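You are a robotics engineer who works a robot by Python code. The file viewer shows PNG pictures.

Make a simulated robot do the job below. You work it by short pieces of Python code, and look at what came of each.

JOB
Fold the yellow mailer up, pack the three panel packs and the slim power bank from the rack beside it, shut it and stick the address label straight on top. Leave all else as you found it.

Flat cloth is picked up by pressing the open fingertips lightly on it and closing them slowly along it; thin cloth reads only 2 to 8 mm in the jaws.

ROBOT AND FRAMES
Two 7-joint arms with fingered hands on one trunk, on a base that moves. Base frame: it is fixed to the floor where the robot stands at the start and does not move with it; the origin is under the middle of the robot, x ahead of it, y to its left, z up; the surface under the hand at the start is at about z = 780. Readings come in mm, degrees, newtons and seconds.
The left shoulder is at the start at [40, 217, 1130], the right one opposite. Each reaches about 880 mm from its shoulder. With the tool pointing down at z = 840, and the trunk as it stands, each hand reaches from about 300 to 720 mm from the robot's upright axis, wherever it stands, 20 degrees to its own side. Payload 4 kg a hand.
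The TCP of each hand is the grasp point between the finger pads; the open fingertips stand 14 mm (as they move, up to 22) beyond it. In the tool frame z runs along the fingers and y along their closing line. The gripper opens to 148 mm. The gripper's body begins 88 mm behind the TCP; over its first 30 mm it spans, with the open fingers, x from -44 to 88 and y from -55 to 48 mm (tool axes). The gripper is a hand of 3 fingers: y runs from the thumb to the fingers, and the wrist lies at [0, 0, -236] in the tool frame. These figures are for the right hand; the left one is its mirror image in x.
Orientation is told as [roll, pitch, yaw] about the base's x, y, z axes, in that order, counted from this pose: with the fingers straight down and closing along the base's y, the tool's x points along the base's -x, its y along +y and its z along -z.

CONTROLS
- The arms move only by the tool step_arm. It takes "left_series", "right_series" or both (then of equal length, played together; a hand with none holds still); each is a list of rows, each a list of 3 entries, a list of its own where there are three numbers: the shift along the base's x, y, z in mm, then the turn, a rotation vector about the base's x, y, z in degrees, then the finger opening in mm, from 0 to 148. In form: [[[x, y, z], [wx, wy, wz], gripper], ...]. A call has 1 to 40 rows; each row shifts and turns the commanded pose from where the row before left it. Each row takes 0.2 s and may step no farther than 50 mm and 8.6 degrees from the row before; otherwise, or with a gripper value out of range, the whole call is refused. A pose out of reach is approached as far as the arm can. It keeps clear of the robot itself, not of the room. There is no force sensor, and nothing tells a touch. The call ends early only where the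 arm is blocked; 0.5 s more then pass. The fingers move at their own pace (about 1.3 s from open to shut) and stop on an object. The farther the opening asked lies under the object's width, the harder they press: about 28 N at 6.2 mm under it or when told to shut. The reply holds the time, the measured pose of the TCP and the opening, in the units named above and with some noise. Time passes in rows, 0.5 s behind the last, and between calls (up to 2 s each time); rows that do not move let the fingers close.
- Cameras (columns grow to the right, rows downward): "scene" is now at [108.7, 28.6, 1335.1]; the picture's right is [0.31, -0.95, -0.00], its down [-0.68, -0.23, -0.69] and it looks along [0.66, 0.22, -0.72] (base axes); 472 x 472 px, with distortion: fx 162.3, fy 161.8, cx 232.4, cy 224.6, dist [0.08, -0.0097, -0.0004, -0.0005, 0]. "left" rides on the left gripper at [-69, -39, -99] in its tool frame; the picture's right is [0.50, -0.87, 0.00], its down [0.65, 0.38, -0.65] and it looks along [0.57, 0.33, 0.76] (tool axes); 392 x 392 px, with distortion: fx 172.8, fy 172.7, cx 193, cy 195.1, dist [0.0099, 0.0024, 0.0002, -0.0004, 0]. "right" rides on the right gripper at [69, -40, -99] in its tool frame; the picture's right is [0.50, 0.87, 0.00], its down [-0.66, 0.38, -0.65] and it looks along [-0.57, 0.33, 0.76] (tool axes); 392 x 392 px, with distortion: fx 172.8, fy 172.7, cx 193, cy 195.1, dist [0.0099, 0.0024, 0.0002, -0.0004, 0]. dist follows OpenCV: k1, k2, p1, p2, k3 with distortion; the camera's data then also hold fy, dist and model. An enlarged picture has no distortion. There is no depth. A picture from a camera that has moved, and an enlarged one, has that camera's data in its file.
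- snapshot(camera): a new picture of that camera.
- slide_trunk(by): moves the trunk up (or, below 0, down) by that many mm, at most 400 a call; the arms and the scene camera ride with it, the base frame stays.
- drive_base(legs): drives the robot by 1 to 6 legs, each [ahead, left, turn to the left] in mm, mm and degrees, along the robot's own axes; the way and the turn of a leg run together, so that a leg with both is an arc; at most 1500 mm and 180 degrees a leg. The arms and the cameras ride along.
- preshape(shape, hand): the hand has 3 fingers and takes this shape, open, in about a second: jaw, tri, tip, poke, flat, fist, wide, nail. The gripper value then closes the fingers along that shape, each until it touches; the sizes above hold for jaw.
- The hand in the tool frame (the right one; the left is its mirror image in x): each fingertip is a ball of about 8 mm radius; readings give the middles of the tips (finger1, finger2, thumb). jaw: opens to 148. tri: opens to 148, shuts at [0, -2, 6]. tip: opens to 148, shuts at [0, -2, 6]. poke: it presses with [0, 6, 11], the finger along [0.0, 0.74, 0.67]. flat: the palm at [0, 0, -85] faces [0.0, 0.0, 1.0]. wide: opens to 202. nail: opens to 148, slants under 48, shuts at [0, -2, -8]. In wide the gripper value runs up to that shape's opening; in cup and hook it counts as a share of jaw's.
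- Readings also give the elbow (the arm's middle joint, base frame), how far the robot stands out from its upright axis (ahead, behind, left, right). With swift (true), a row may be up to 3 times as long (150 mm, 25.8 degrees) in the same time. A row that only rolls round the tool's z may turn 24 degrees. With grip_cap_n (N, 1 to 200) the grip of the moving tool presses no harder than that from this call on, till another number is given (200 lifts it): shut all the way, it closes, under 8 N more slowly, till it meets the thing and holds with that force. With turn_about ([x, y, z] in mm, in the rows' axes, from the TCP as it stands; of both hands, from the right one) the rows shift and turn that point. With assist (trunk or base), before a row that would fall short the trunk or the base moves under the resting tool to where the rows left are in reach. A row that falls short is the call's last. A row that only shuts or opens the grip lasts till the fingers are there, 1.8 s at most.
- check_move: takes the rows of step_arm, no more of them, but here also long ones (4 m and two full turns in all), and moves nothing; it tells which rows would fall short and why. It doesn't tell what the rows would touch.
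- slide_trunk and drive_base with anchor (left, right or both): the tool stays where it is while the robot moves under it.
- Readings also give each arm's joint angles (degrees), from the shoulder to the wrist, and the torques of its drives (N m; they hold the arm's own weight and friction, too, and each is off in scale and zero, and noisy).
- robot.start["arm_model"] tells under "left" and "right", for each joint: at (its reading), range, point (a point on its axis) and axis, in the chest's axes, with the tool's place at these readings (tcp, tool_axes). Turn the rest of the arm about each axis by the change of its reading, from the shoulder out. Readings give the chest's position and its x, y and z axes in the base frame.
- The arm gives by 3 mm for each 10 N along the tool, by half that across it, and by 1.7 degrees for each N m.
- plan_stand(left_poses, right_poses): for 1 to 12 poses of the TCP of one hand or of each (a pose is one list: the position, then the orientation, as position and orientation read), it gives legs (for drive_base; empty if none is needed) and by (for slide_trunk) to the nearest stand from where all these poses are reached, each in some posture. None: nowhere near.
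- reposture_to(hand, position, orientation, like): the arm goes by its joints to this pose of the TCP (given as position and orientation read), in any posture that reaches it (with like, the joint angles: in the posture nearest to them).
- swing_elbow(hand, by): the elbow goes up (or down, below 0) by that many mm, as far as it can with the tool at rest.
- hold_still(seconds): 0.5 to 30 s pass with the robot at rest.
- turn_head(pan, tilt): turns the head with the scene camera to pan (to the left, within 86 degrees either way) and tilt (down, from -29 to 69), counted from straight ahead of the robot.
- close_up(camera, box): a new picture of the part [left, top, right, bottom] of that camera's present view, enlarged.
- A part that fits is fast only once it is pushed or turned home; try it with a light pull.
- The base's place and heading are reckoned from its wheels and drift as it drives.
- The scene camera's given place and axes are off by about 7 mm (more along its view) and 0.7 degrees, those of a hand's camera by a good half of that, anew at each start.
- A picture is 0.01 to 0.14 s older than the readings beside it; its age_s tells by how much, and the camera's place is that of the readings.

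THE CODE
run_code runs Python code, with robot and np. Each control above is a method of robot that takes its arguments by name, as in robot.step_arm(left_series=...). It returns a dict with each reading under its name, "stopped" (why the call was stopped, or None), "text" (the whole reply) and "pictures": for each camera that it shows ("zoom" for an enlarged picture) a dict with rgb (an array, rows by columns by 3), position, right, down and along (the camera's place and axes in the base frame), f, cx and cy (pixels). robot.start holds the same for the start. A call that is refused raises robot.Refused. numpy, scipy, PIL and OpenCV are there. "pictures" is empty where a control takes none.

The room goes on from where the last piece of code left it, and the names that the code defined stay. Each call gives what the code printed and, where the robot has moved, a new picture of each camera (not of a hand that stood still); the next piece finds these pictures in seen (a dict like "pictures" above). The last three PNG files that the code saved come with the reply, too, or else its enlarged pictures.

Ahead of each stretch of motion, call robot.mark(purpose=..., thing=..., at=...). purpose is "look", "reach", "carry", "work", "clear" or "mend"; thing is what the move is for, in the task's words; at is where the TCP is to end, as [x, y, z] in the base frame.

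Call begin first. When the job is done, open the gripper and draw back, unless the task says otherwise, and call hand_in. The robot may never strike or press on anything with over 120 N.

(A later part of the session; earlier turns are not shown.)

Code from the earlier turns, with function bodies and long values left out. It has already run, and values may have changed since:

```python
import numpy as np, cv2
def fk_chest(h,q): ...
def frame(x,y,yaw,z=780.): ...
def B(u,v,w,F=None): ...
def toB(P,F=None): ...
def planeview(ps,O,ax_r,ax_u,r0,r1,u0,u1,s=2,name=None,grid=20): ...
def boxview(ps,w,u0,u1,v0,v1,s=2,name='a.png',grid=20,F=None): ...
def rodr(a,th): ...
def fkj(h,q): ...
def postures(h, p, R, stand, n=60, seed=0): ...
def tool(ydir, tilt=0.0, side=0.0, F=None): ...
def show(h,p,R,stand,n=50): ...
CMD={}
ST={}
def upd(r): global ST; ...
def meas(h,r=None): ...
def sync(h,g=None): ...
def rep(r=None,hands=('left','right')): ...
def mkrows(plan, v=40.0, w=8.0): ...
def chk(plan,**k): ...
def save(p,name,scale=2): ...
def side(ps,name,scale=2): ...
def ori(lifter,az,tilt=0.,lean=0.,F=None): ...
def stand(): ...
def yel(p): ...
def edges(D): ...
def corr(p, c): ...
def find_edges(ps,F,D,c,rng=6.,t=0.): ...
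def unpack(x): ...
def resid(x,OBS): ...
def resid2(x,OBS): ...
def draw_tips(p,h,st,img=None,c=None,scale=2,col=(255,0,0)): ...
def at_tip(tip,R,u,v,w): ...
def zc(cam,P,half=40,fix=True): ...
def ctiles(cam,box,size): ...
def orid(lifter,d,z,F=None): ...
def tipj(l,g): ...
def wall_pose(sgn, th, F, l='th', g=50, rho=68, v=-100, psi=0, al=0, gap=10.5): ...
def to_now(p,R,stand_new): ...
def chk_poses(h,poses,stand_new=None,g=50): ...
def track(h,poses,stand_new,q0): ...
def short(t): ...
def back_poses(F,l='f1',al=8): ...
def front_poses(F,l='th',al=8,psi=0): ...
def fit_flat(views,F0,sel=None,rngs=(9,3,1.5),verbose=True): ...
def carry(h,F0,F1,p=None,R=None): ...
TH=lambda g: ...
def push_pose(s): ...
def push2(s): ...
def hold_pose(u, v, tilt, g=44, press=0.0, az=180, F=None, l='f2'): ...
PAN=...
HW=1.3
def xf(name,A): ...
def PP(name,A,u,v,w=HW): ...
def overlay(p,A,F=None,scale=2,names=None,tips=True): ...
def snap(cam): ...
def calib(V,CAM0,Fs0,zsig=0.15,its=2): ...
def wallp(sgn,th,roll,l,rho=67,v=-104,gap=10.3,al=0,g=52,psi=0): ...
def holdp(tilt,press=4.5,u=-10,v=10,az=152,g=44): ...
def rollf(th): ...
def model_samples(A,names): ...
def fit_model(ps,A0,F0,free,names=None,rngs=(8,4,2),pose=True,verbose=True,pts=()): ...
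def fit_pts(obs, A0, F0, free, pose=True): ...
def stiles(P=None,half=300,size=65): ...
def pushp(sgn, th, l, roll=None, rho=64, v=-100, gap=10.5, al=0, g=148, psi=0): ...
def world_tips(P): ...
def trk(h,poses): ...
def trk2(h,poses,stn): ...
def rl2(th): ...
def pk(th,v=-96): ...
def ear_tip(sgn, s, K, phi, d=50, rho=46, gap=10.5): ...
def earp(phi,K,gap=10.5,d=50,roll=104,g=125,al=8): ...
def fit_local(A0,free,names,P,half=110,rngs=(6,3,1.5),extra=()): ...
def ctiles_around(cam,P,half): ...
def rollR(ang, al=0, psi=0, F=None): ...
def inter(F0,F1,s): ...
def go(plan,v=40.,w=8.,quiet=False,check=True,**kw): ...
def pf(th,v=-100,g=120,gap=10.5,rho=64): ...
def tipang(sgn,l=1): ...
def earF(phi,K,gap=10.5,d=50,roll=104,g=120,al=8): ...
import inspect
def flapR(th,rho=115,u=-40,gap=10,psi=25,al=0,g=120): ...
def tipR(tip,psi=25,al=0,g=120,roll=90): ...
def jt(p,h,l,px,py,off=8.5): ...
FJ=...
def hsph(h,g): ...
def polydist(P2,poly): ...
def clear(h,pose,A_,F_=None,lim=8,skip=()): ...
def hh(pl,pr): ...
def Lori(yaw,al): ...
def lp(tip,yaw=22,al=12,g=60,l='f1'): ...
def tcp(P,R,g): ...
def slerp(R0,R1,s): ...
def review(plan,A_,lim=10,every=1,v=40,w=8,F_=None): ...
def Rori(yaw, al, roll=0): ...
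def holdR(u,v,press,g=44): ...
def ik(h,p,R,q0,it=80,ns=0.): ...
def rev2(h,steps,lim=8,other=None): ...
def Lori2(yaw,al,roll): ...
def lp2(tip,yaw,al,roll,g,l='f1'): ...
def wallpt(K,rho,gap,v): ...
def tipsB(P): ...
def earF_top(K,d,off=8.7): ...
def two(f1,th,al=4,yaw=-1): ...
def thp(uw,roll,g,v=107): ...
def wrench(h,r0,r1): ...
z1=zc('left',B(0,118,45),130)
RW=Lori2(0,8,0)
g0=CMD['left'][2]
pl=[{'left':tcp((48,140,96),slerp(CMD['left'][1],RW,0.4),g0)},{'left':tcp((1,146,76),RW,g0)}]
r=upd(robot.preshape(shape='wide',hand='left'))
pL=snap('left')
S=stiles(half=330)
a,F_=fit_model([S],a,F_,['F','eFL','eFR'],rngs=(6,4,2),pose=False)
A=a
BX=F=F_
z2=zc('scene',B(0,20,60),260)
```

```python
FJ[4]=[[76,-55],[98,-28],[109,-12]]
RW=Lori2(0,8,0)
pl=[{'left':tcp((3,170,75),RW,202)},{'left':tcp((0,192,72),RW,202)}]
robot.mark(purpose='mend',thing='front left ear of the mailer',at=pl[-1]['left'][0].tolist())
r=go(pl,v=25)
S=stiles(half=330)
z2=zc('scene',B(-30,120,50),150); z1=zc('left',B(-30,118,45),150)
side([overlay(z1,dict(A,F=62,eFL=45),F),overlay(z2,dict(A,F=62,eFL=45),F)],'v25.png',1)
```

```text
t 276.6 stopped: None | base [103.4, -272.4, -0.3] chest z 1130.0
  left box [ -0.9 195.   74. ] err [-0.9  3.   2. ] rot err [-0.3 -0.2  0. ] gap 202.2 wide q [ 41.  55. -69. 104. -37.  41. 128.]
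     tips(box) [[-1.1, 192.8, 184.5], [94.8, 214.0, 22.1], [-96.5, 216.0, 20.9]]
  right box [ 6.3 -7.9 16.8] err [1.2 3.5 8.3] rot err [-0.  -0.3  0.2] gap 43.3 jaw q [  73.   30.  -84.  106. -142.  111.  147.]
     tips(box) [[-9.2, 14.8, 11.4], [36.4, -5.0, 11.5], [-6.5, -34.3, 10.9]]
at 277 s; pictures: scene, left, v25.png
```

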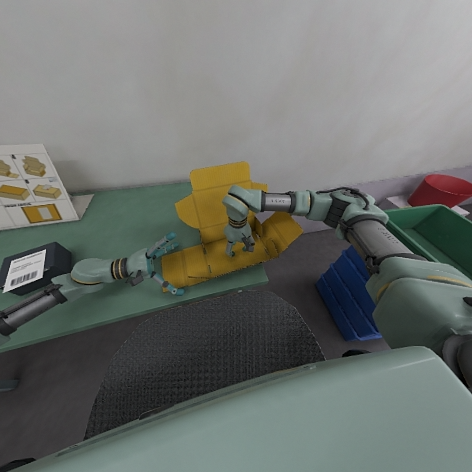

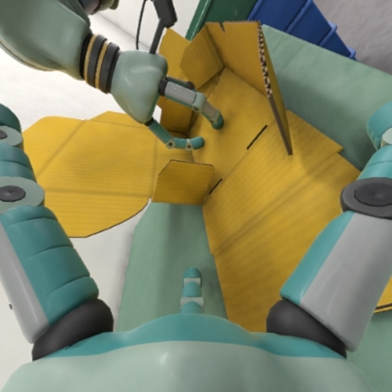

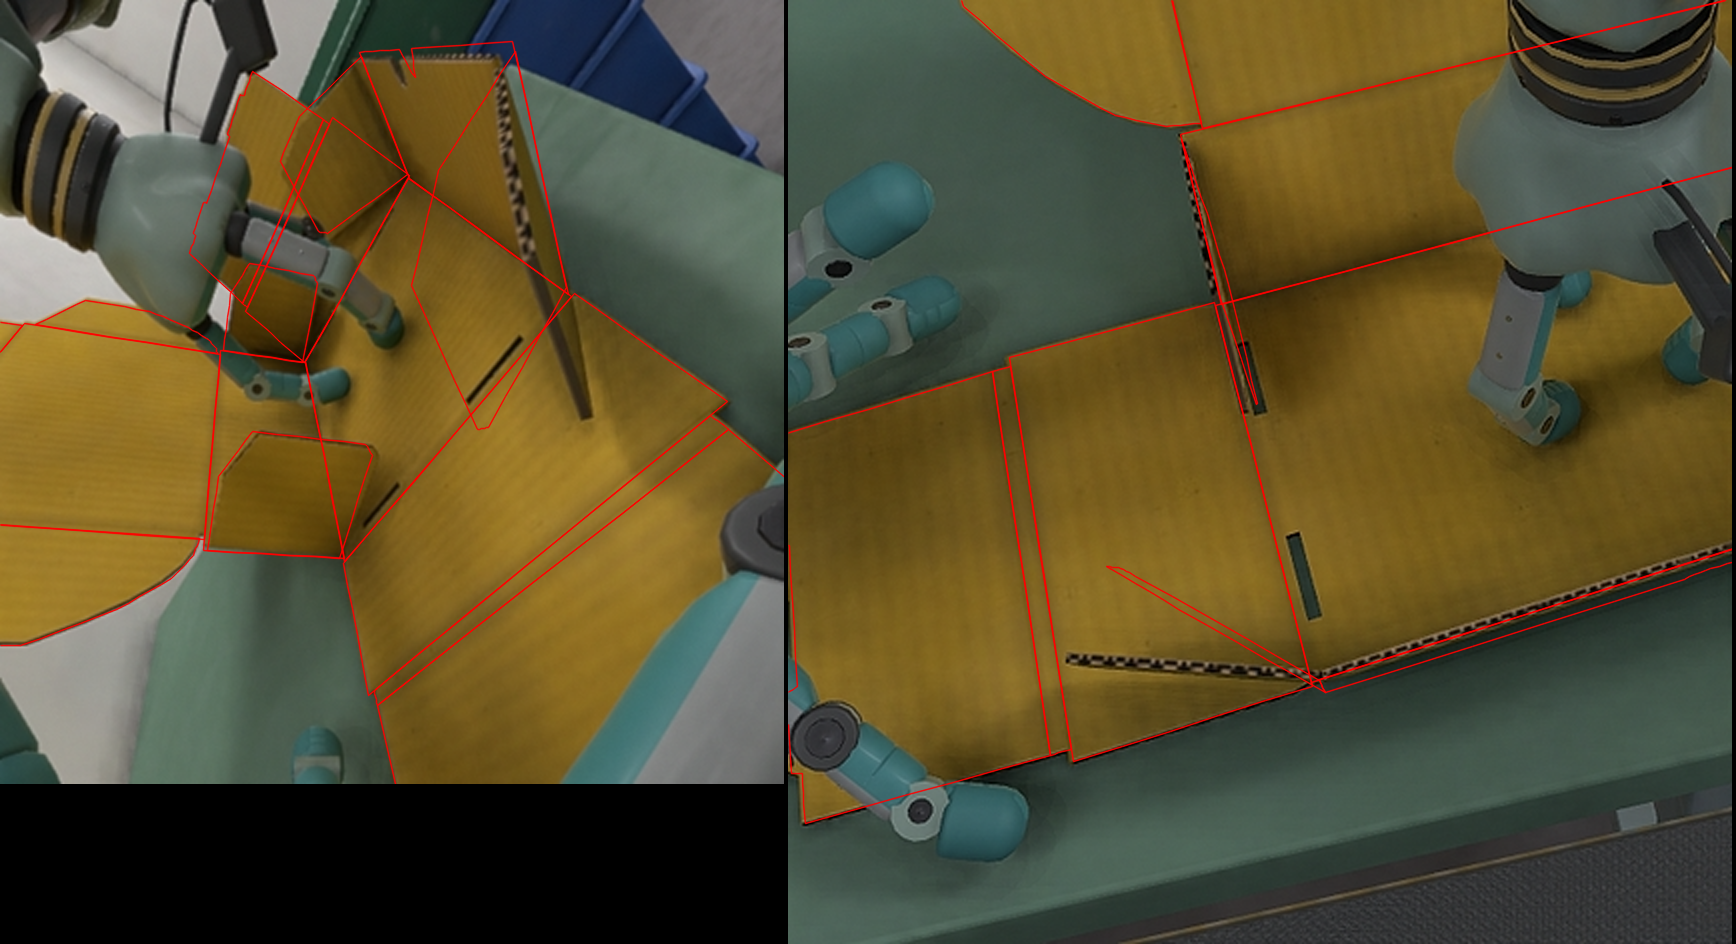

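```python
a,F_=fit_model([S],dict(A,F=65,eFL=19),F,['K','F','eFL'],rngs=(6,4,2),pose=True); A=a; BX=F=F_
def thw(tip,yaw=0,al=8,roll=0):
    R=Lori2(yaw,al,roll); return (B(*tip)-R@np.array([0,-109.,-12]),R,202.)
st=[(thw((-92,190,28)),{})]+[(thw(ear_tip(-1,1,K,ph,gap=gp,d=50,rho=28)),dict(F=K,eFL=ph)) for ph,K,gp in ((19,66,22),(26,74,16),(40,80,13),(55,81,11),(70,81,10),(85,80,9.5),(100,79,9.5),(115,77,9.3),(128,75,9),(140,73,9),(149,71,8.7))]
rev2('left',st)
```

```text
fit {'K': 71.6, 'F': 64.5, 'eFL': 19.0} [ 556.6 -384.7  780. ] 6.2 n {'base': 28, 'K': 6, 'tuck': 20, 'dL': 17, 'oL': 12, 'iL': 20, 'eFR': 3, 'eKR': 9, 'dR': 7, 'oR': 6, 'iR': 15} med 0.27
   [2, 171, 80]  [46, 52, -74, 104, -35, 38, 130] hh 135 {} 
   [2, 153, 77]  [48, 51, -77, 104, -32, 35, 129] hh 118 {'F': 66, 'eFL': 19} th.m/eFL:3 th.d/eFL:5
   [17, 151, 83]  [52, 50, -80, 101, -29, 36, 127] hh 116 {'F': 74, 'eFL': 26} th.m/eFL:1 th.d/eFL:2 th.tip/eFL:7
   [35, 145, 85]  [55, 48, -82, 98, -27, 37, 125] hh 112 {'F': 80, 'eFL': 40} th.d/eFL:4 th.tip/eFL:4 th.m/eFL:4
   [47, 136, 87]  [57, 46, -84, 95, -25, 38, 124] hh 106 {'F': 81, 'eFL': 55} th.tip/eFL:2 th.d/eFL:3
   [56, 125, 88]  [59, 44, -86, 93, -23, 37, 123] hh 94 {'F': 81, 'eFL': 70} th.tip/eFL:1 th.d/eFL:4
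   [61, 113, 90]  [61, 42, -88, 92, -21, 36, 123] hh 81 {'F': 80, 'eFL': 85} th.tip/eFL:0 th.d/eFL:4
   [62, 99, 91]  [62, 40, -89, 91, -18, 35, 122] hh 67 {'F': 79, 'eFL': 100} th.tip/eFL:0 th.d/eFL:5
   [59, 86, 92]  [63, 39, -91, 92, -15, 32, 121] hh 54 {'F': 77, 'eFL': 115} th.tip/eFL:0 th.d/eFL:6
   [54, 75, 92]  [64, 38, -92, 93, -13, 30, 120] hh 44 {'F': 75, 'eFL': 128} th.tip/eFL:-0 f1.p/dL:4 th.d/eFL:5
   [47, 66, 92]  [64, 37, -94, 94, -10, 27, 118] hh 38 {'F': 73, 'eFL': 140} th.tip/eFL:-0 f1.p/dL:1 f1.p/eKL:3 f1.p/K:3 f1.m/eKL:5 f1.m/K:5 th.d/eFL:5
   [40, 60, 91]  [65, 37, -95, 96, -7, 26, 117] hh 33 {'F': 71, 'eFL': 149} f1.p/eKL:-5 f1.p/K:-5 f1.m/eKL:-3 f1.m/K:-3 th.tip/eFL:-1 f1.p/dL:0 f1.m/dL:4
at 277 s; pictures: none, as the robot has not moved
```

```python
st=[(thw((-92,190,28)),{})]+[(thw(ear_tip(-1,1,K,ph,gap=gp,d=50,rho=28),yaw=y),dict(F=K,eFL=ph)) for ph,K,gp,y in ((19,66,22,0),(26,74,16,0),(40,80,13,1),(55,81,11,2),(70,81,10,3),(85,80,9.5,4),(100,79,9.5,6),(115,77,9.3,8),(128,76,9,9),(140,75,9,10),(150,74,8.7,10))]
rev2('left',st[-5:])
robot.mark(purpose='mend',thing='front left ear of the mailer',at=st[-1][0][0].tolist())
r=go([{'left':s[0]} for s in st])
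z2=zc('scene',B(-40,90,50),110); z1=zc('left',B(-60,90,45),110)
A.update(F=74,eFL=150)
side([overlay(z1,A,F),overlay(z2,A,F)],'v26.png',1)
```

```text
[64, 109, 91]  [52, 43, -77, 97, -34, 27, 138] hh 67 {'F': 79, 'eFL': 100} th.tip/eFL:0 th.d/eFL:5
   [61, 99, 92]  [54, 43, -81, 100, -27, 21, 136] hh 54 {'F': 77, 'eFL': 115} th.tip/eFL:0 th.d/eFL:6
   [56, 90, 92]  [56, 42, -84, 101, -21, 16, 132] hh 44 {'F': 76, 'eFL': 128} th.tip/eFL:-0 th.d/eFL:5
   [50, 83, 91]  [56, 42, -85, 103, -14, 12, 127] hh 38 {'F': 75, 'eFL': 140} th.tip/eFL:-0 th.d/eFL:5
   [43, 76, 89]  [57, 41, -87, 104, -8, 10, 122] hh 35 {'F': 74, 'eFL': 150} th.tip/eFL:-1 th.d/eFL:4
t 279.6 stopped: None | base [103.5, -272.4, -0.3] chest z 1129.7
  left box [42.  78.6 89.8] err [-1.1  2.1  0.3] rot err [-0.2 -0.2  0.2] gap 200.9 wide q [ 52.  42. -80. 106. -36.  10. 148.]
     tips(box) [[42.1, 76.3, 200.3], [132.7, 114.2, 37.9], [-54.1, 81.9, 37.6]]
  right box [ 6.7 -7.9 16.9] err [1.5 3.5 8.4] rot err [ 0.1 -0.2  0.4] gap 44.7 jaw q [  73.   30.  -84.  106. -142.  111.  147.]
     tips(box) [[-11.4, 16.5, 11.1], [36.7, -4.9, 11.5], [-5.1, -35.0, 10.7]]
at 280 s; pictures: scene, left, v26.png
```

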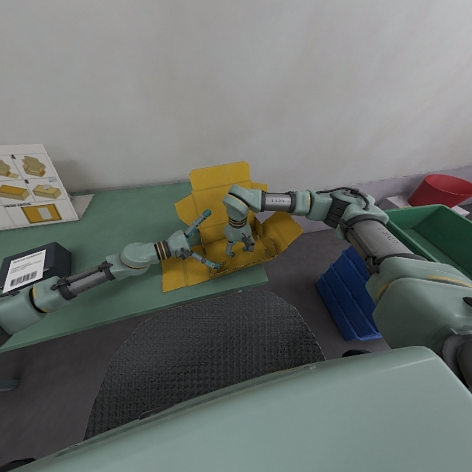

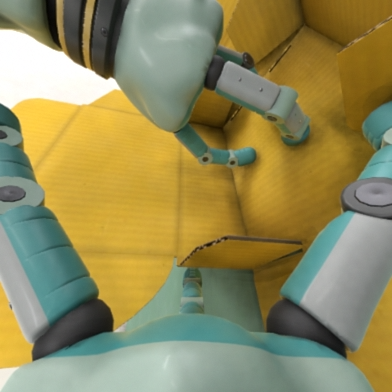

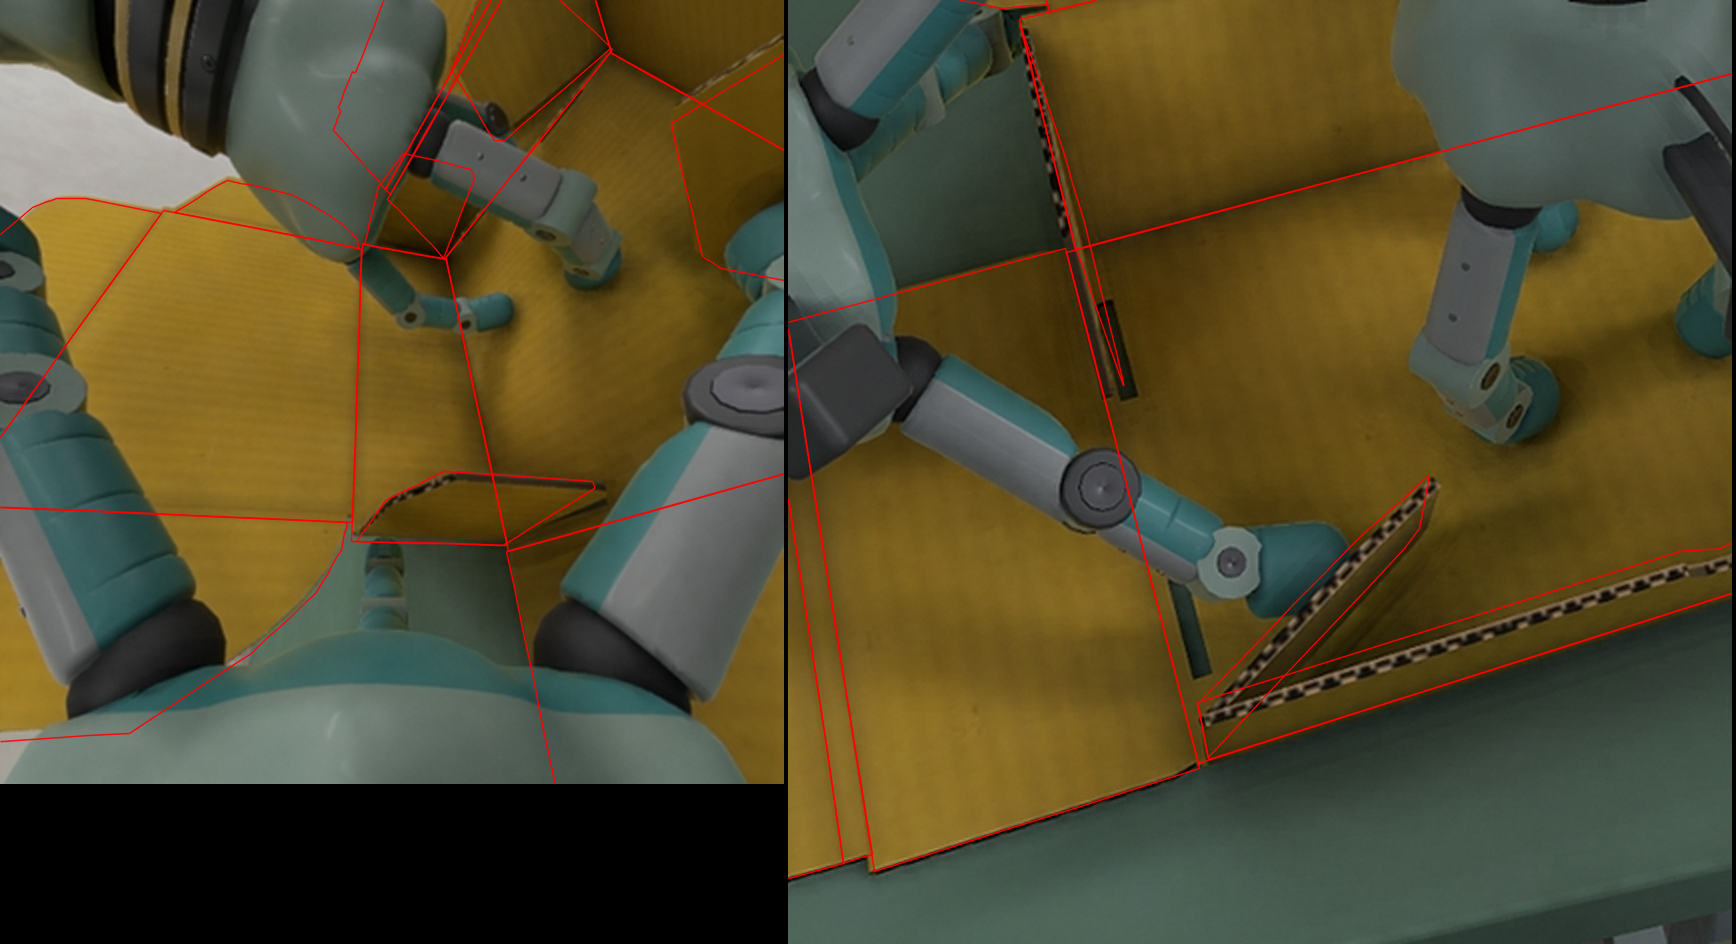

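```python
go([{'left':thw(ear_tip(-1,1,71.5,154,gap=8.2,d=50,rho=28),yaw=10)}],quiet=True); upd(robot.hold_still(seconds=3.5))
st=[(thw(ear_tip(-1,1,K,ph,gap=gp,d=50,rho=28),yaw=y),dict(F=K,eFL=max(ph,88))) for ph,K,gp,y in ((142,73,9.5,10),(126,74,10,9),(108,74,11,7),(88,74,16,4))]+[(thw((-62,139,30),yaw=2),dict(F=72,eFL=88)),(thw((-95,134,20)),dict(F=72,eFL=88))]
rev2('left',st)
robot.mark(purpose='reach',thing='front and back walls of the mailer',at=st[-1][0][0].tolist())
r=go([{'left':s[0]} for s in st])
S=stiles(half=330)
a,F_=fit_model([S],dict(A,F=72,eFL=88),F,['K','F','eFL'],rngs=(6,4,2),pose=True)
z2=zc('scene',B(0,110,50),130); z1=zc('left',B(0,110,45),150)
side([overlay(z1,a,F_),overlay(z2,a,F_)],'v27.png',1)
```

```text
[48, 82, 92]  [54, 42, -81, 104, -29, 13, 141] hh 38 {'F': 73, 'eFL': 142} th.tip/eFL:0 th.d/eFL:5
   [56, 92, 93]  [55, 43, -83, 102, -23, 17, 135] hh 46 {'F': 74, 'eFL': 126} th.tip/eFL:1 th.d/eFL:6
   [61, 105, 95]  [58, 44, -85, 99, -19, 22, 128] hh 62 {'F': 74, 'eFL': 108} th.tip/eFL:2 th.d/eFL:7
   [59, 123, 94]  [60, 45, -87, 97, -17, 30, 123] hh 84 {'F': 74, 'eFL': 88} th.tip/eFL:7
   [33, 123, 82]  [58, 46, -89, 100, -15, 29, 119] hh 90 {'F': 72, 'eFL': 88} 
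   [-1, 115, 72]  [57, 46, -91, 104, -13, 27, 116] hh 81 {'F': 72, 'eFL': 88} 
t 285.9 stopped: None | base [103.5, -272.4, -0.3] chest z 1131.5
  left box [ -1.6 116.6  72.6] err [-1.   2.1  0.3] rot err [-0.3 -0.1  0.5] gap 201.8 wide q [ 45.  46. -74. 106. -40.  29. 138.]
     tips(box) [[-1.7, 114.5, 183.1], [93.8, 136.4, 20.5], [-95.9, 137.0, 20.1]]
  right box [ 5.7 -9.7 14.3] err [0.5 1.7 5.8] rot err [-0.4 -0.1  0.3] gap 42.3 jaw q [  72.   30.  -84.  106. -142.  111.  147.]
     tips(box) [[-8.1, 8.1, 11.1], [27.5, -8.3, 10.9], [-4.0, -31.8, 11.6]]
fit {'K': 71.7, 'F': 68.8, 'eFL': 88.0} [ 556.7 -384.7  780. ] 6.2 n {'base': 24, 'F': 3, 'K': 5, 'lid': 1, 'tuck': 21, 'dL': 16, 'oL': 10, 'sL': 1, 'iL': 11, 'eFR': 4, 'eKR': 9, 'dR': 8, 'oR': 7, 'iR': 15} med 0.26
at 286 s; pictures: scene, left, v27.png
```

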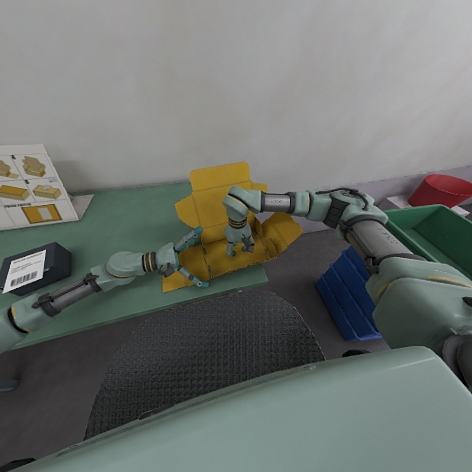

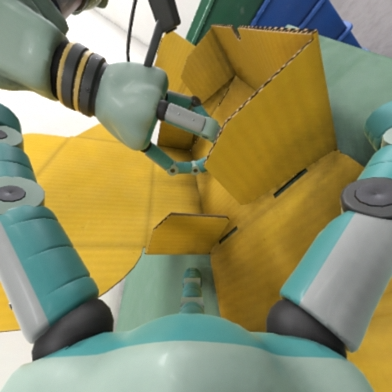

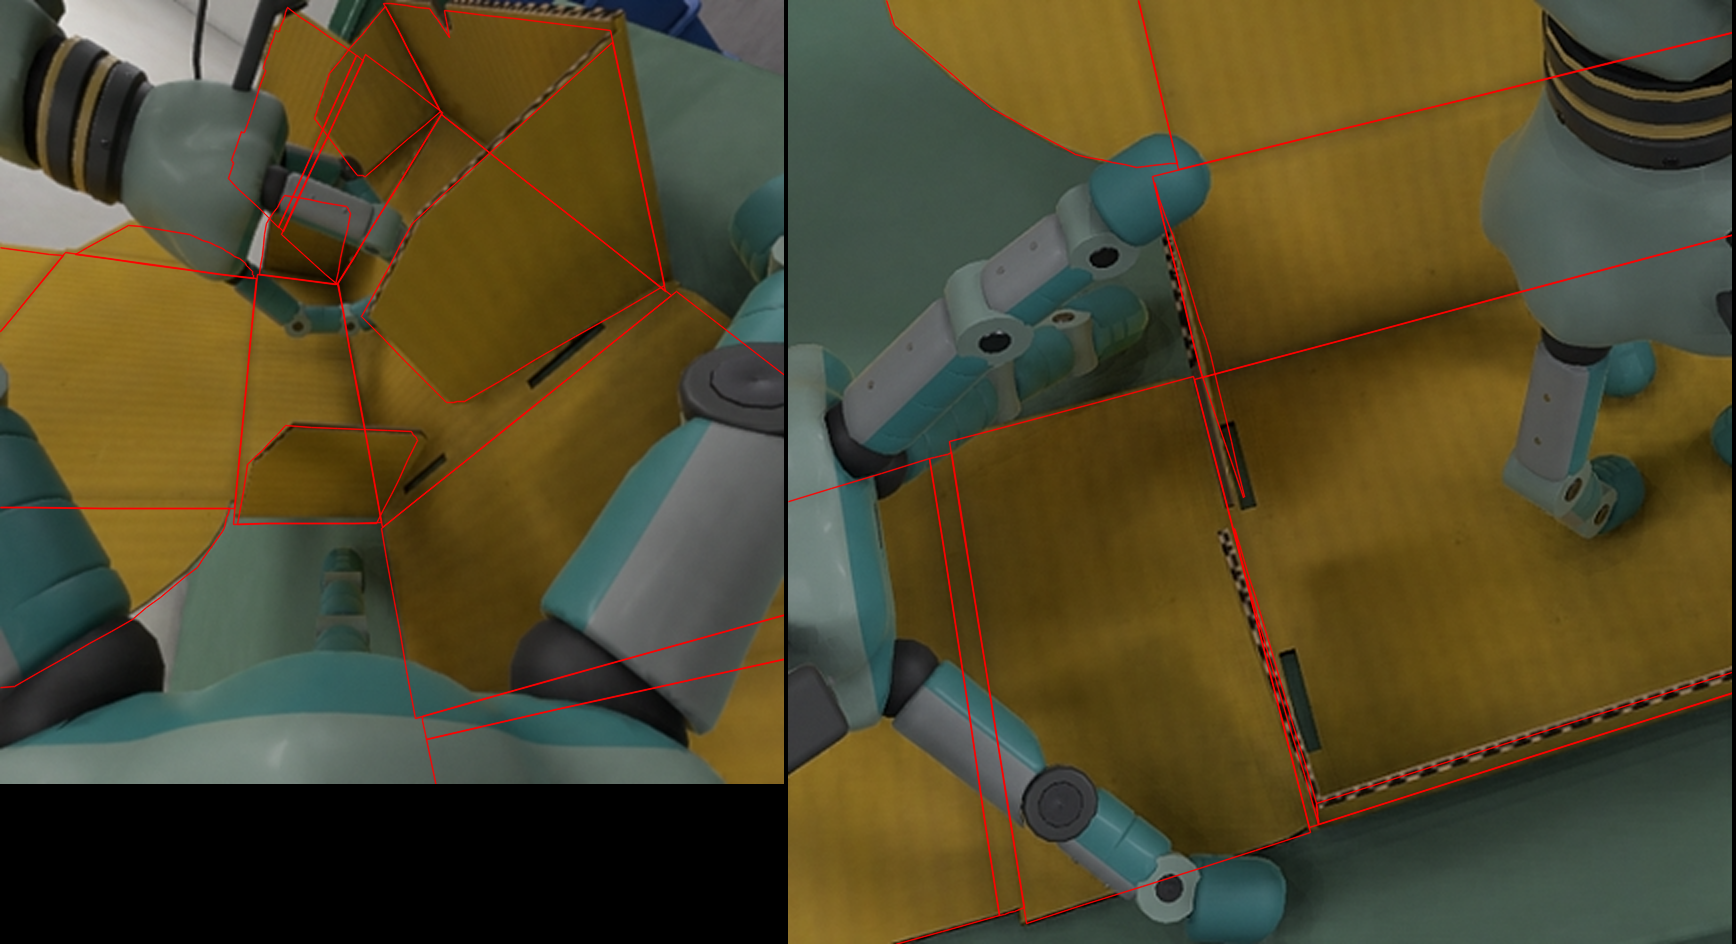

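```python
A=a; BX=F=F_
pl=[{'left':thw((-94.2,120,17))},{'left':thw((-94,106,18))},{'left':thw((-94,105,27))},{'left':thw((-94,105,35))}]
robot.mark(purpose='work',thing='front and back walls of the mailer',at=pl[-1]['left'][0].tolist())
go(pl,quiet=True)
r=go([{'left':(None,None,172.),'n':3}],grip_cap_n=12)
S=stiles(half=330)
a,F_=fit_model([S],dict(A,F=89,K=89),F,['K','F'],rngs=(10,6,4,2),pose=True)
z2=zc('scene',B(0,20,60),230); z1=zc('left',B(0,110,45),150)
side([overlay(z1,a,F_),overlay(z2,a,F_)],'v28.png',1)
```

```text
t 288.5 stopped: None | base [103.5, -272.4, -0.3] chest z 1131.4
  left box [-0.6 89.4 85.4] err [-1.   3.8 -1.9] rot err [-0.  -0.1  0.2] gap 187.6 wide q [ 50.  43. -78. 107. -41.  24. 143.]
     tips(box) [[-0.3, 77.6, 176.8], [86.5, 103.8, 36.1], [-87.7, 104.2, 36.6]]
  right box [ 5.8 -9.6 14.5] err [0.7 1.9 6. ] rot err [-0.1 -0.   0.3] gap 42.7 jaw q [  72.   30.  -84.  106. -142.  111.  147.]
     tips(box) [[-8.0, 8.2, 11.3], [29.6, -7.2, 11.4], [-3.9, -31.7, 11.7]]
fit {'K': 90.6, 'F': 89.3} [ 556.5 -384.6  780. ] 6.2 n {'base': 10, 'F': 24, 'K': 5, 'lid': 1, 'tuck': 29, 'eFL': 1, 'dL': 14, 'oL': 12, 'iL': 14, 'eFR': 4, 'eKR': 7, 'dR': 9, 'oR': 9, 'iR': 15} med 0.25
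at 289 s; pictures: scene, left, v28.png
```

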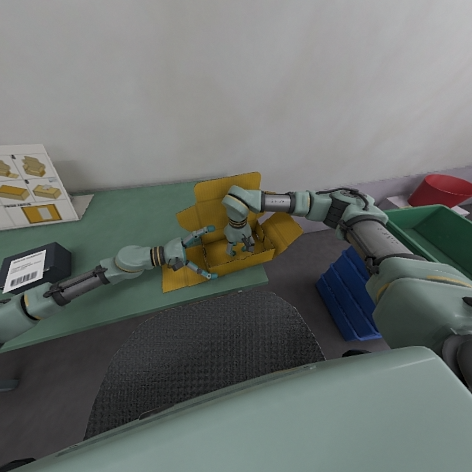

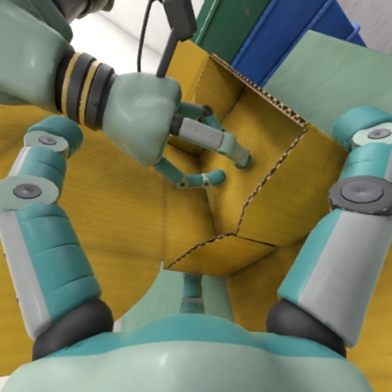

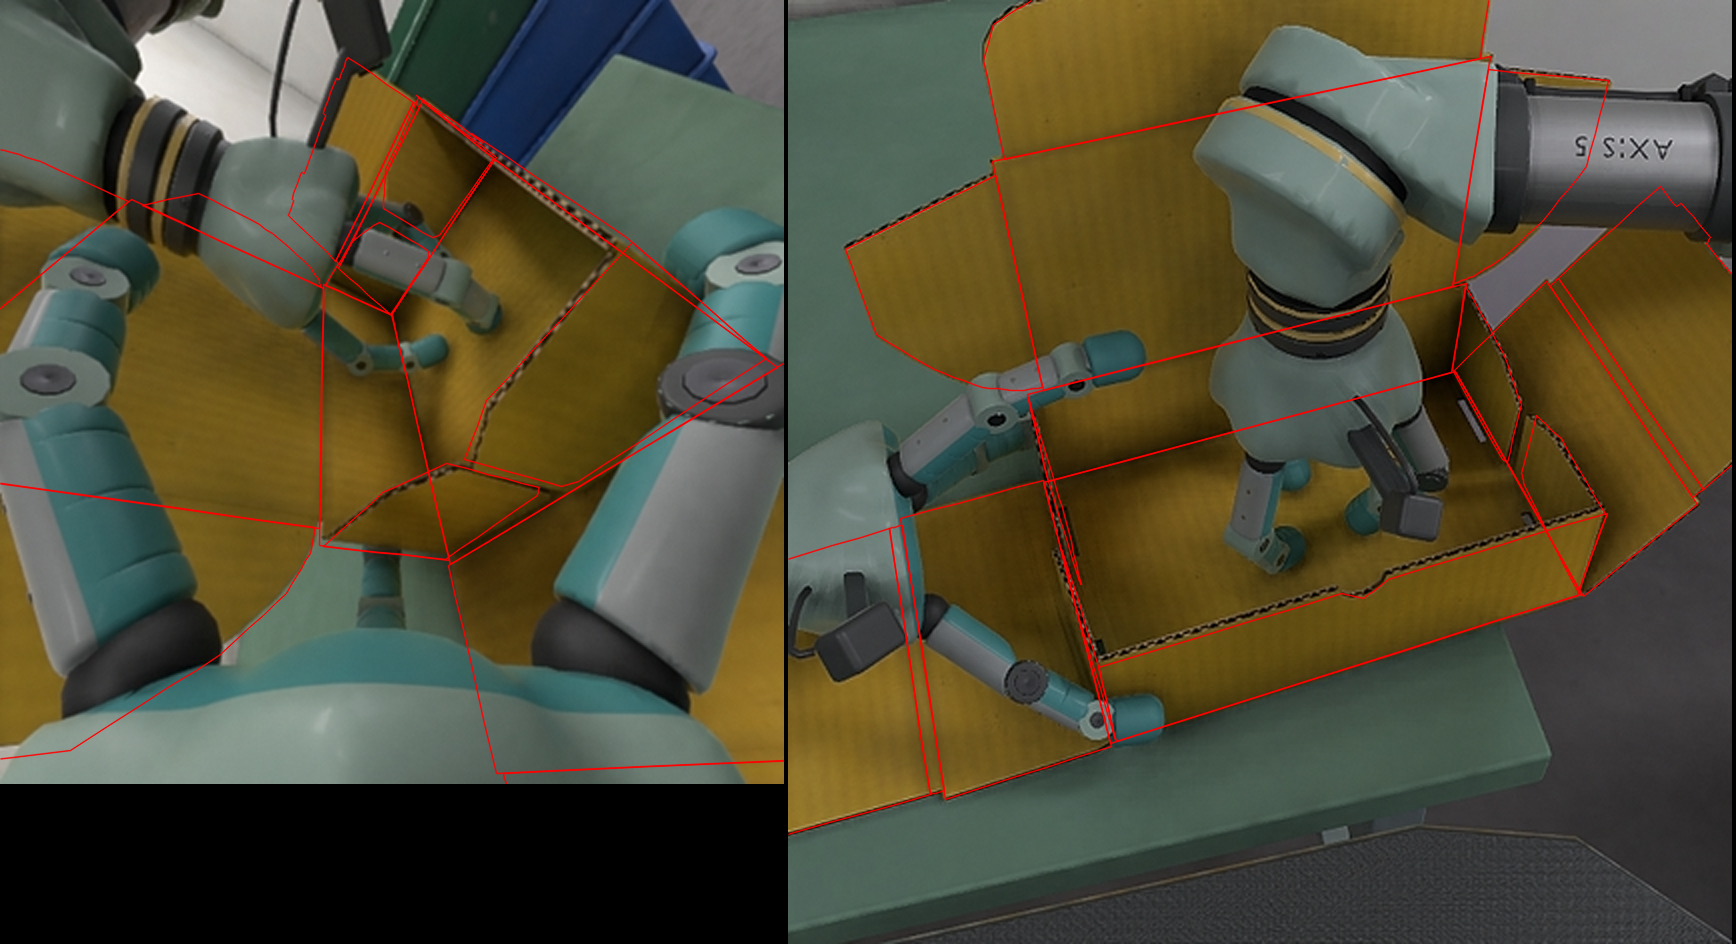

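```python
A=a; BX=F=F_; A.update(eFL=87,eKL=90)
def fing(vw,al,g,u=0):
    R=Rori(0,al,30); mid=(tipj('f1',g)+tipj('f2',g))/2
    return (B(u,vw[0],vw[1])-R@mid,R,float(g))
def st1(th,rho=134,gap=9.3):
    t=np.radians(th); return (-120.7-rho*np.cos(t)-gap*np.sin(t),HW+rho*np.sin(t)-gap*np.cos(t))
def st2(al_,s,gap=9.3):
    t=np.radians(al_); return (-120.7+6.4*np.sin(t/2)+s*np.sin(t)-gap*np.cos(t),76.9+6.4*np.cos(t/2)+s*np.cos(t)+gap*np.sin(t))
def AA(al_): return dict(oR=90,sR=al_/2,iR=al_/2)
G=56
ap=[((B(4,-10,50),CMD['right'][1],44.),{}),(fing((-30,110),82,G),{}),(fing((-110,158),62,G),{}),(fing((-190,168),44,G),{}),(fing((-240,140),32,G),{}),(fing((-246,108),26,G),{}),(fing(st1(49.5,134,20),25,G),{})]
s1=[(fing(st1(t),al,G),dict(oR=t)) for t,al in ((51,26),(60,29),(70,33),(80,37),(89,41))]
s2=[(fing(st2(x,s),al,G),AA(x)) for x,s,al in ((12,52,47),(28,51,55),(44,49,63),(60,46,71),(76,42,79),(92,40,86))]
s3=[(fing(st2(x,s),al,G),AA(x)) for x,s,al in ((106,39,89),(120,40,90),(135,45,90),(146,53,90))]
for s in s2+s3: print(tipsB(s[0]))
rev2('right',ap+s1+s2+s3)
```

```text
[[-31, -118, 136], [31, -118, 136], [0, -158, 99]]
[[-31, -103, 133], [31, -103, 133], [0, -148, 102]]
[[-31, -91, 125], [31, -91, 125], [0, -139, 100]]
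[[-31, -82, 113], [31, -82, 113], [0, -133, 96]]
[[-31, -78, 101], [31, -78, 101], [0, -131, 91]]
[[-31, -76, 89], [31, -76, 89], [0, -130, 85]]
[[-31, -76, 79], [31, -76, 79], [0, -130, 78]]
[[-31, -76, 68], [31, -76, 68], [0, -130, 68]]
[[-31, -76, 54], [31, -76, 54], [0, -130, 54]]
[[-31, -77, 40], [31, -77, 40], [0, -131, 40]]
   [4, -10, 50]  [78, 31, -86, 107, -137, 111, 148] hh 38 {} f2.m/lid:5
   [0, -49, 113]  [85, 41, -85, 110, -121, 104, 119] hh 95 {} 
   [0, -129, 155]  [82, 57, -76, 101, -100, 97, 97] hh 172 {} 
   [0, -207, 159]  [76, 64, -74, 82, -83, 101, 68] hh 250 {} th.tip/iR:2 th.d/iR:7
   [0, -255, 128]  [71, 61, -77, 61, -76, 112, 43] hh 302 {} 
   [0, -259, 94]  [66, 57, -78, 51, -73, 118, 31] hh 313 {} 
   [0, -236, 76]  [63, 57, -77, 55, -70, 112, 35] hh 296 {} 
   [0, -226, 86]  [63, 59, -75, 60, -69, 108, 40] hh 283 {'oR': 51} f1.d/iR:-0 f2.d/iR:-0 f2.tip/iR:0 f1.tip/iR:0 f1.m/iR:2 f2.m/iR:2
   [0, -210, 100]  [64, 61, -74, 68, -69, 102, 49] hh 264 {'oR': 60} f2.tip/iR:0 f1.tip/iR:0 f1.d/iR:0 f2.d/iR:0 f1.m/iR:4 f2.m/iR:4
   [0, -190, 112]  [66, 62, -74, 76, -71, 96, 59] hh 241 {'oR': 70} f1.tip/iR:-0 f2.tip/iR:-0 f1.d/iR:1 f2.d/iR:1 f1.m/iR:6 f2.m/iR:6
   [0, -169, 121]  [68, 62, -74, 83, -74, 92, 68] hh 218 {'oR': 80} f1.tip/iR:-0 f2.tip/iR:0 f1.d/iR:2 f2.d/iR:2
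   [0, -149, 125]  [70, 62, -74, 89, -77, 88, 76] hh 197 {'oR': 89} f1.tip/iR:-0 f2.tip/iR:-0 f1.d/iR:2 f2.d/iR:2
   [0, -136, 128]  [74, 61, -76, 94, -83, 87, 84] hh 184 {'oR': 90, 'sR': 6.0, 'iR': 6.0} f1.tip/iR:0 f2.tip/iR:0 f1.d/iR:3 f2.d/iR:3
   [0, -122, 127]  [78, 59, -79, 99, -91, 87, 94] hh 170 {'oR': 90, 'sR': 14.0, 'iR': 14.0} f1.tip/iR:-0 f2.tip/iR:-0 f1.d/iR:3 f2.d/iR:3
   [0, -110, 122]  [82, 56, -83, 103, -99, 89, 102] hh 159 {'oR': 90, 'sR': 22.0, 'iR': 22.0} f1.tip/iR:-0 f2.tip/iR:0 f1.d/iR:4 f2.d/iR:4
   [0, -101, 113]  [85, 52, -87, 106, -107, 92, 108] hh 151 {'oR': 90, 'sR': 30.0, 'iR': 30.0} f1.tip/iR:-0 f2.tip/iR:-0 f1.d/iR:4 f2.d/iR:4
   [0, -97, 104]  [88, 48, -91, 108, -114, 95, 114] hh 143 {'oR': 90, 'sR': 38.0, 'iR': 38.0} f2.tip/iR:-0 f1.tip/iR:0 f1.d/iR:4 f2.d/iR:4 th.tip/sR:8 th.tip/iR:8
   [0, -94, 94]  [90, 45, -95, 109, -119, 98, 118] hh 135 {'oR': 90, 'sR': 46.0, 'iR': 46.0} f2.tip/iR:0 f1.tip/iR:0 th.tip/sR:3 th.tip/oR:3 f2.d/iR:5 f1.d/iR:5 th.tip/iR:5
   [0, -94, 85]  [91, 43, -98, 109, -121, 99, 120] hh 129 {'oR': 90, 'sR': 53.0, 'iR': 53.0} th.tip/oR:-0 th.tip/sR:-0 f1.tip/iR:0 f2.tip/iR:0 th.d/oR:4 th.d/sR:4 f2.d/iR:5
   [0, -94, 74]  [90, 42, -99, 109, -123, 98, 121] hh 127 {'oR': 90, 'sR': 60.0, 'iR': 60.0} th.tip/oR:-0 f2.tip/iR:-0 f1.tip/iR:-0 th.d/oR:3 th.tip/sR:3 th.d/sR:4 th.tip/eFR:4
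   [0, -94, 60]  [89, 42, -99, 109, -123, 97, 121] hh 128 {'oR': 90, 'sR': 67.5, 'iR': 67.5} f2.tip/iR:-0 f1.tip/iR:0 th.tip/oR:0 th.tip/eFR:1 th.tip/eKR:4 th.d/oR:4 th.d/eFR:4
   [0, -95, 46]  [87, 42, -100, 108, -124, 96, 122] hh 129 {'oR': 90, 'sR': 73.0, 'iR': 73.0} f2.tip/iR:0 f1.tip/iR:0 th.tip/oR:1 th.tip/eFR:2 f2.d/iR:4 f1.d/iR:4 th.tip/eKR:4
at 289 s; pictures: none, as the robot has not moved
```

```python
ap=[(B(3,-12,50),CMD['right'][1],44.),fing((-30,112),82,G),fing((-110,165),62,G),fing((-185,178),44,G),fing((-238,150),32,G),fing((-247,110),26,G),fing(st1(49.5,134,18),25,G)]
pL=CMD['left'][0]-[0,0,4]
pl=[{'right':ap[0],'left':(pL,None,None)}]+[{'right':p} for p in ap[1:]]
robot.mark(purpose='reach',thing='right side wall of the mailer',at=ap[-1][0].tolist())
go(pl,quiet=True,v=45)
robot.mark(purpose='work',thing='right side wall of the mailer',at=s1[-1][0][0].tolist())
r=go([{'right':s[0]} for s in s1])
S=stiles(half=330)
a,F_=fit_model([S],dict(A,oR=88,iR=3),F,['K','F','oR','iR'],rngs=(6,4,2),pose=True)
z2=zc('scene',B(0,-20,60),230); z1=zc('right',B(0,-118,90),110)
side([overlay(z1,a,F_),overlay(z2,a,F_)],'v29.png',1)
```

```text
t 294.4 stopped: None | base [103.5, -272.4, -0.3] chest z 1131.4
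  left box [-0.1 86.9 82.9] err [-0.6  1.4 -0.4] rot err [0.  0.1 0. ] gap 173.9 wide q [ 50.  43. -78. 106. -41.  24. 143.]
     tips(box) [[-0.2, 72.6, 168.8], [85.6, 97.7, 36.4], [-84.6, 97.3, 34.9]]
  right box [   0.1 -149.7  126. ] err [ 0.1 -1.1  0.5] rot err [ 0.  -0.1  0.3] gap 55.7 jaw q [ 62.  61. -61.  91. -84.  93.  78.]
     tips(box) [[-31.3, -133.5, 136.2], [30.6, -133.4, 134.6], [0.3, -169.2, 94.6]]
fit {'K': 89.9, 'F': 92.2, 'oR': 93.9, 'iR': -1.0} [ 556.4 -392.   780. ] 6.0 n {'base': 17, 'F': 25, 'K': 5, 'tuck': 26, 'eFL': 1, 'dL': 15, 'oL': 16, 'iL': 14, 'eFR': 6, 'eKR': 10, 'dR': 5, 'oR': 10, 'sR': 4, 'iR': 3} med 0.43
at 294 s; pictures: scene, right, left, v29.png
```

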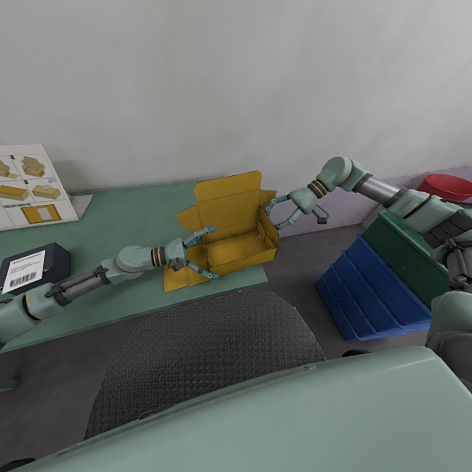

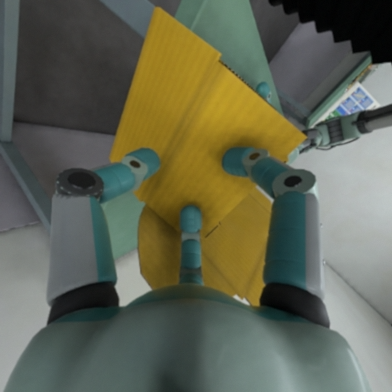

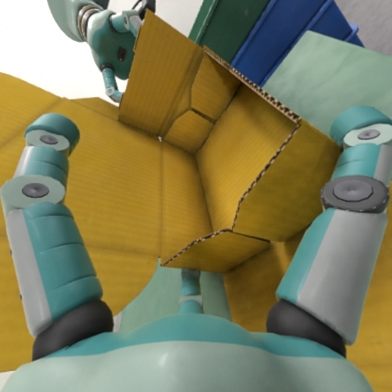

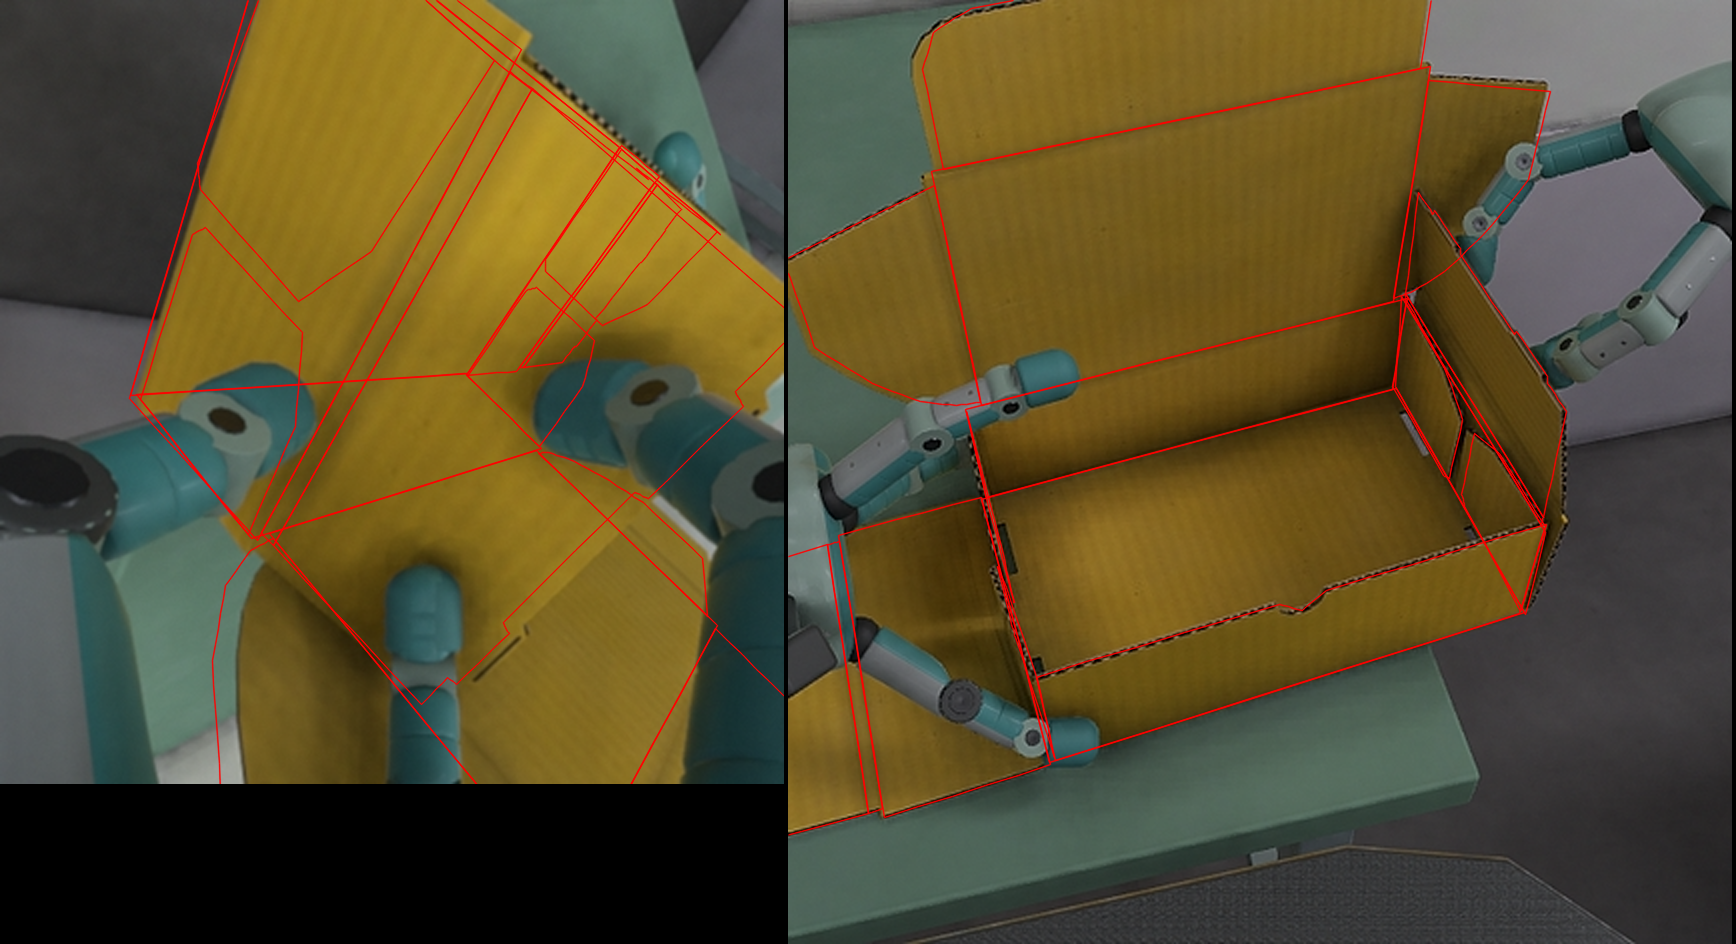

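```python
def frame6(x,y,yaw,z=780.,rx=0.,ry=0.):
    f=frame(x,y,yaw,z); f['R']=f['R']@rodr([1,0,0],np.radians(rx))@rodr([0,1,0],np.radians(ry)); f['rx']=rx; f['ry']=ry; return f
src=inspect.getsource(fit_model).replace('def fit_model','def fit6').replace("frame(*y[len(free):],F0['o'][2])","frame6(*y[len(free):])").replace("[F['o'][0],F['o'][1],F['yaw']]","[F['o'][0],F['o'][1],F['yaw'],F['o'][2],F.get('rx',0),F.get('ry',0)]").replace("round(float(F['yaw']),1),","round(float(F['yaw']),1),'rx,ry',round(float(F.get('rx',0)),1),round(float(F.get('ry',0)),1),")
exec(src)
Lt=ctiles('left',[100,0,392,300],65); Rt=ctiles('right',[90,0,320,300],65)
a6,F6=fit6([S,Rt],dict(a,oR=85,sR=7,iR=7),F_,['K','F','oR','iR'],rngs=(8,5,3,2))
z3=zc('scene',B(-40,-125,60),70); z4=zc('left',B(0,-125,70),110)
side([overlay(z3,a6,F6),overlay(z4,a6,F6),overlay(z1,a6,F6)],'v30.png',0.85)
```

```text
fit {'K': 90.5, 'F': 92.3, 'oR': 85.9, 'iR': 7.8} [ 555.1 -391.6  783. ] 5.5 rx,ry -1.1 -0.2 n {'base': 20, 'F': 24, 'K': 5, 'lid': 4, 'tuck': 29, 'dL': 25, 'oL': 22, 'iL': 14, 'eFR': 9, 'eKR': 11, 'dR': 16, 'oR': 8, 'iR': 16} med 0.33
at 294 s; pictures: none, as the robot has not moved
```

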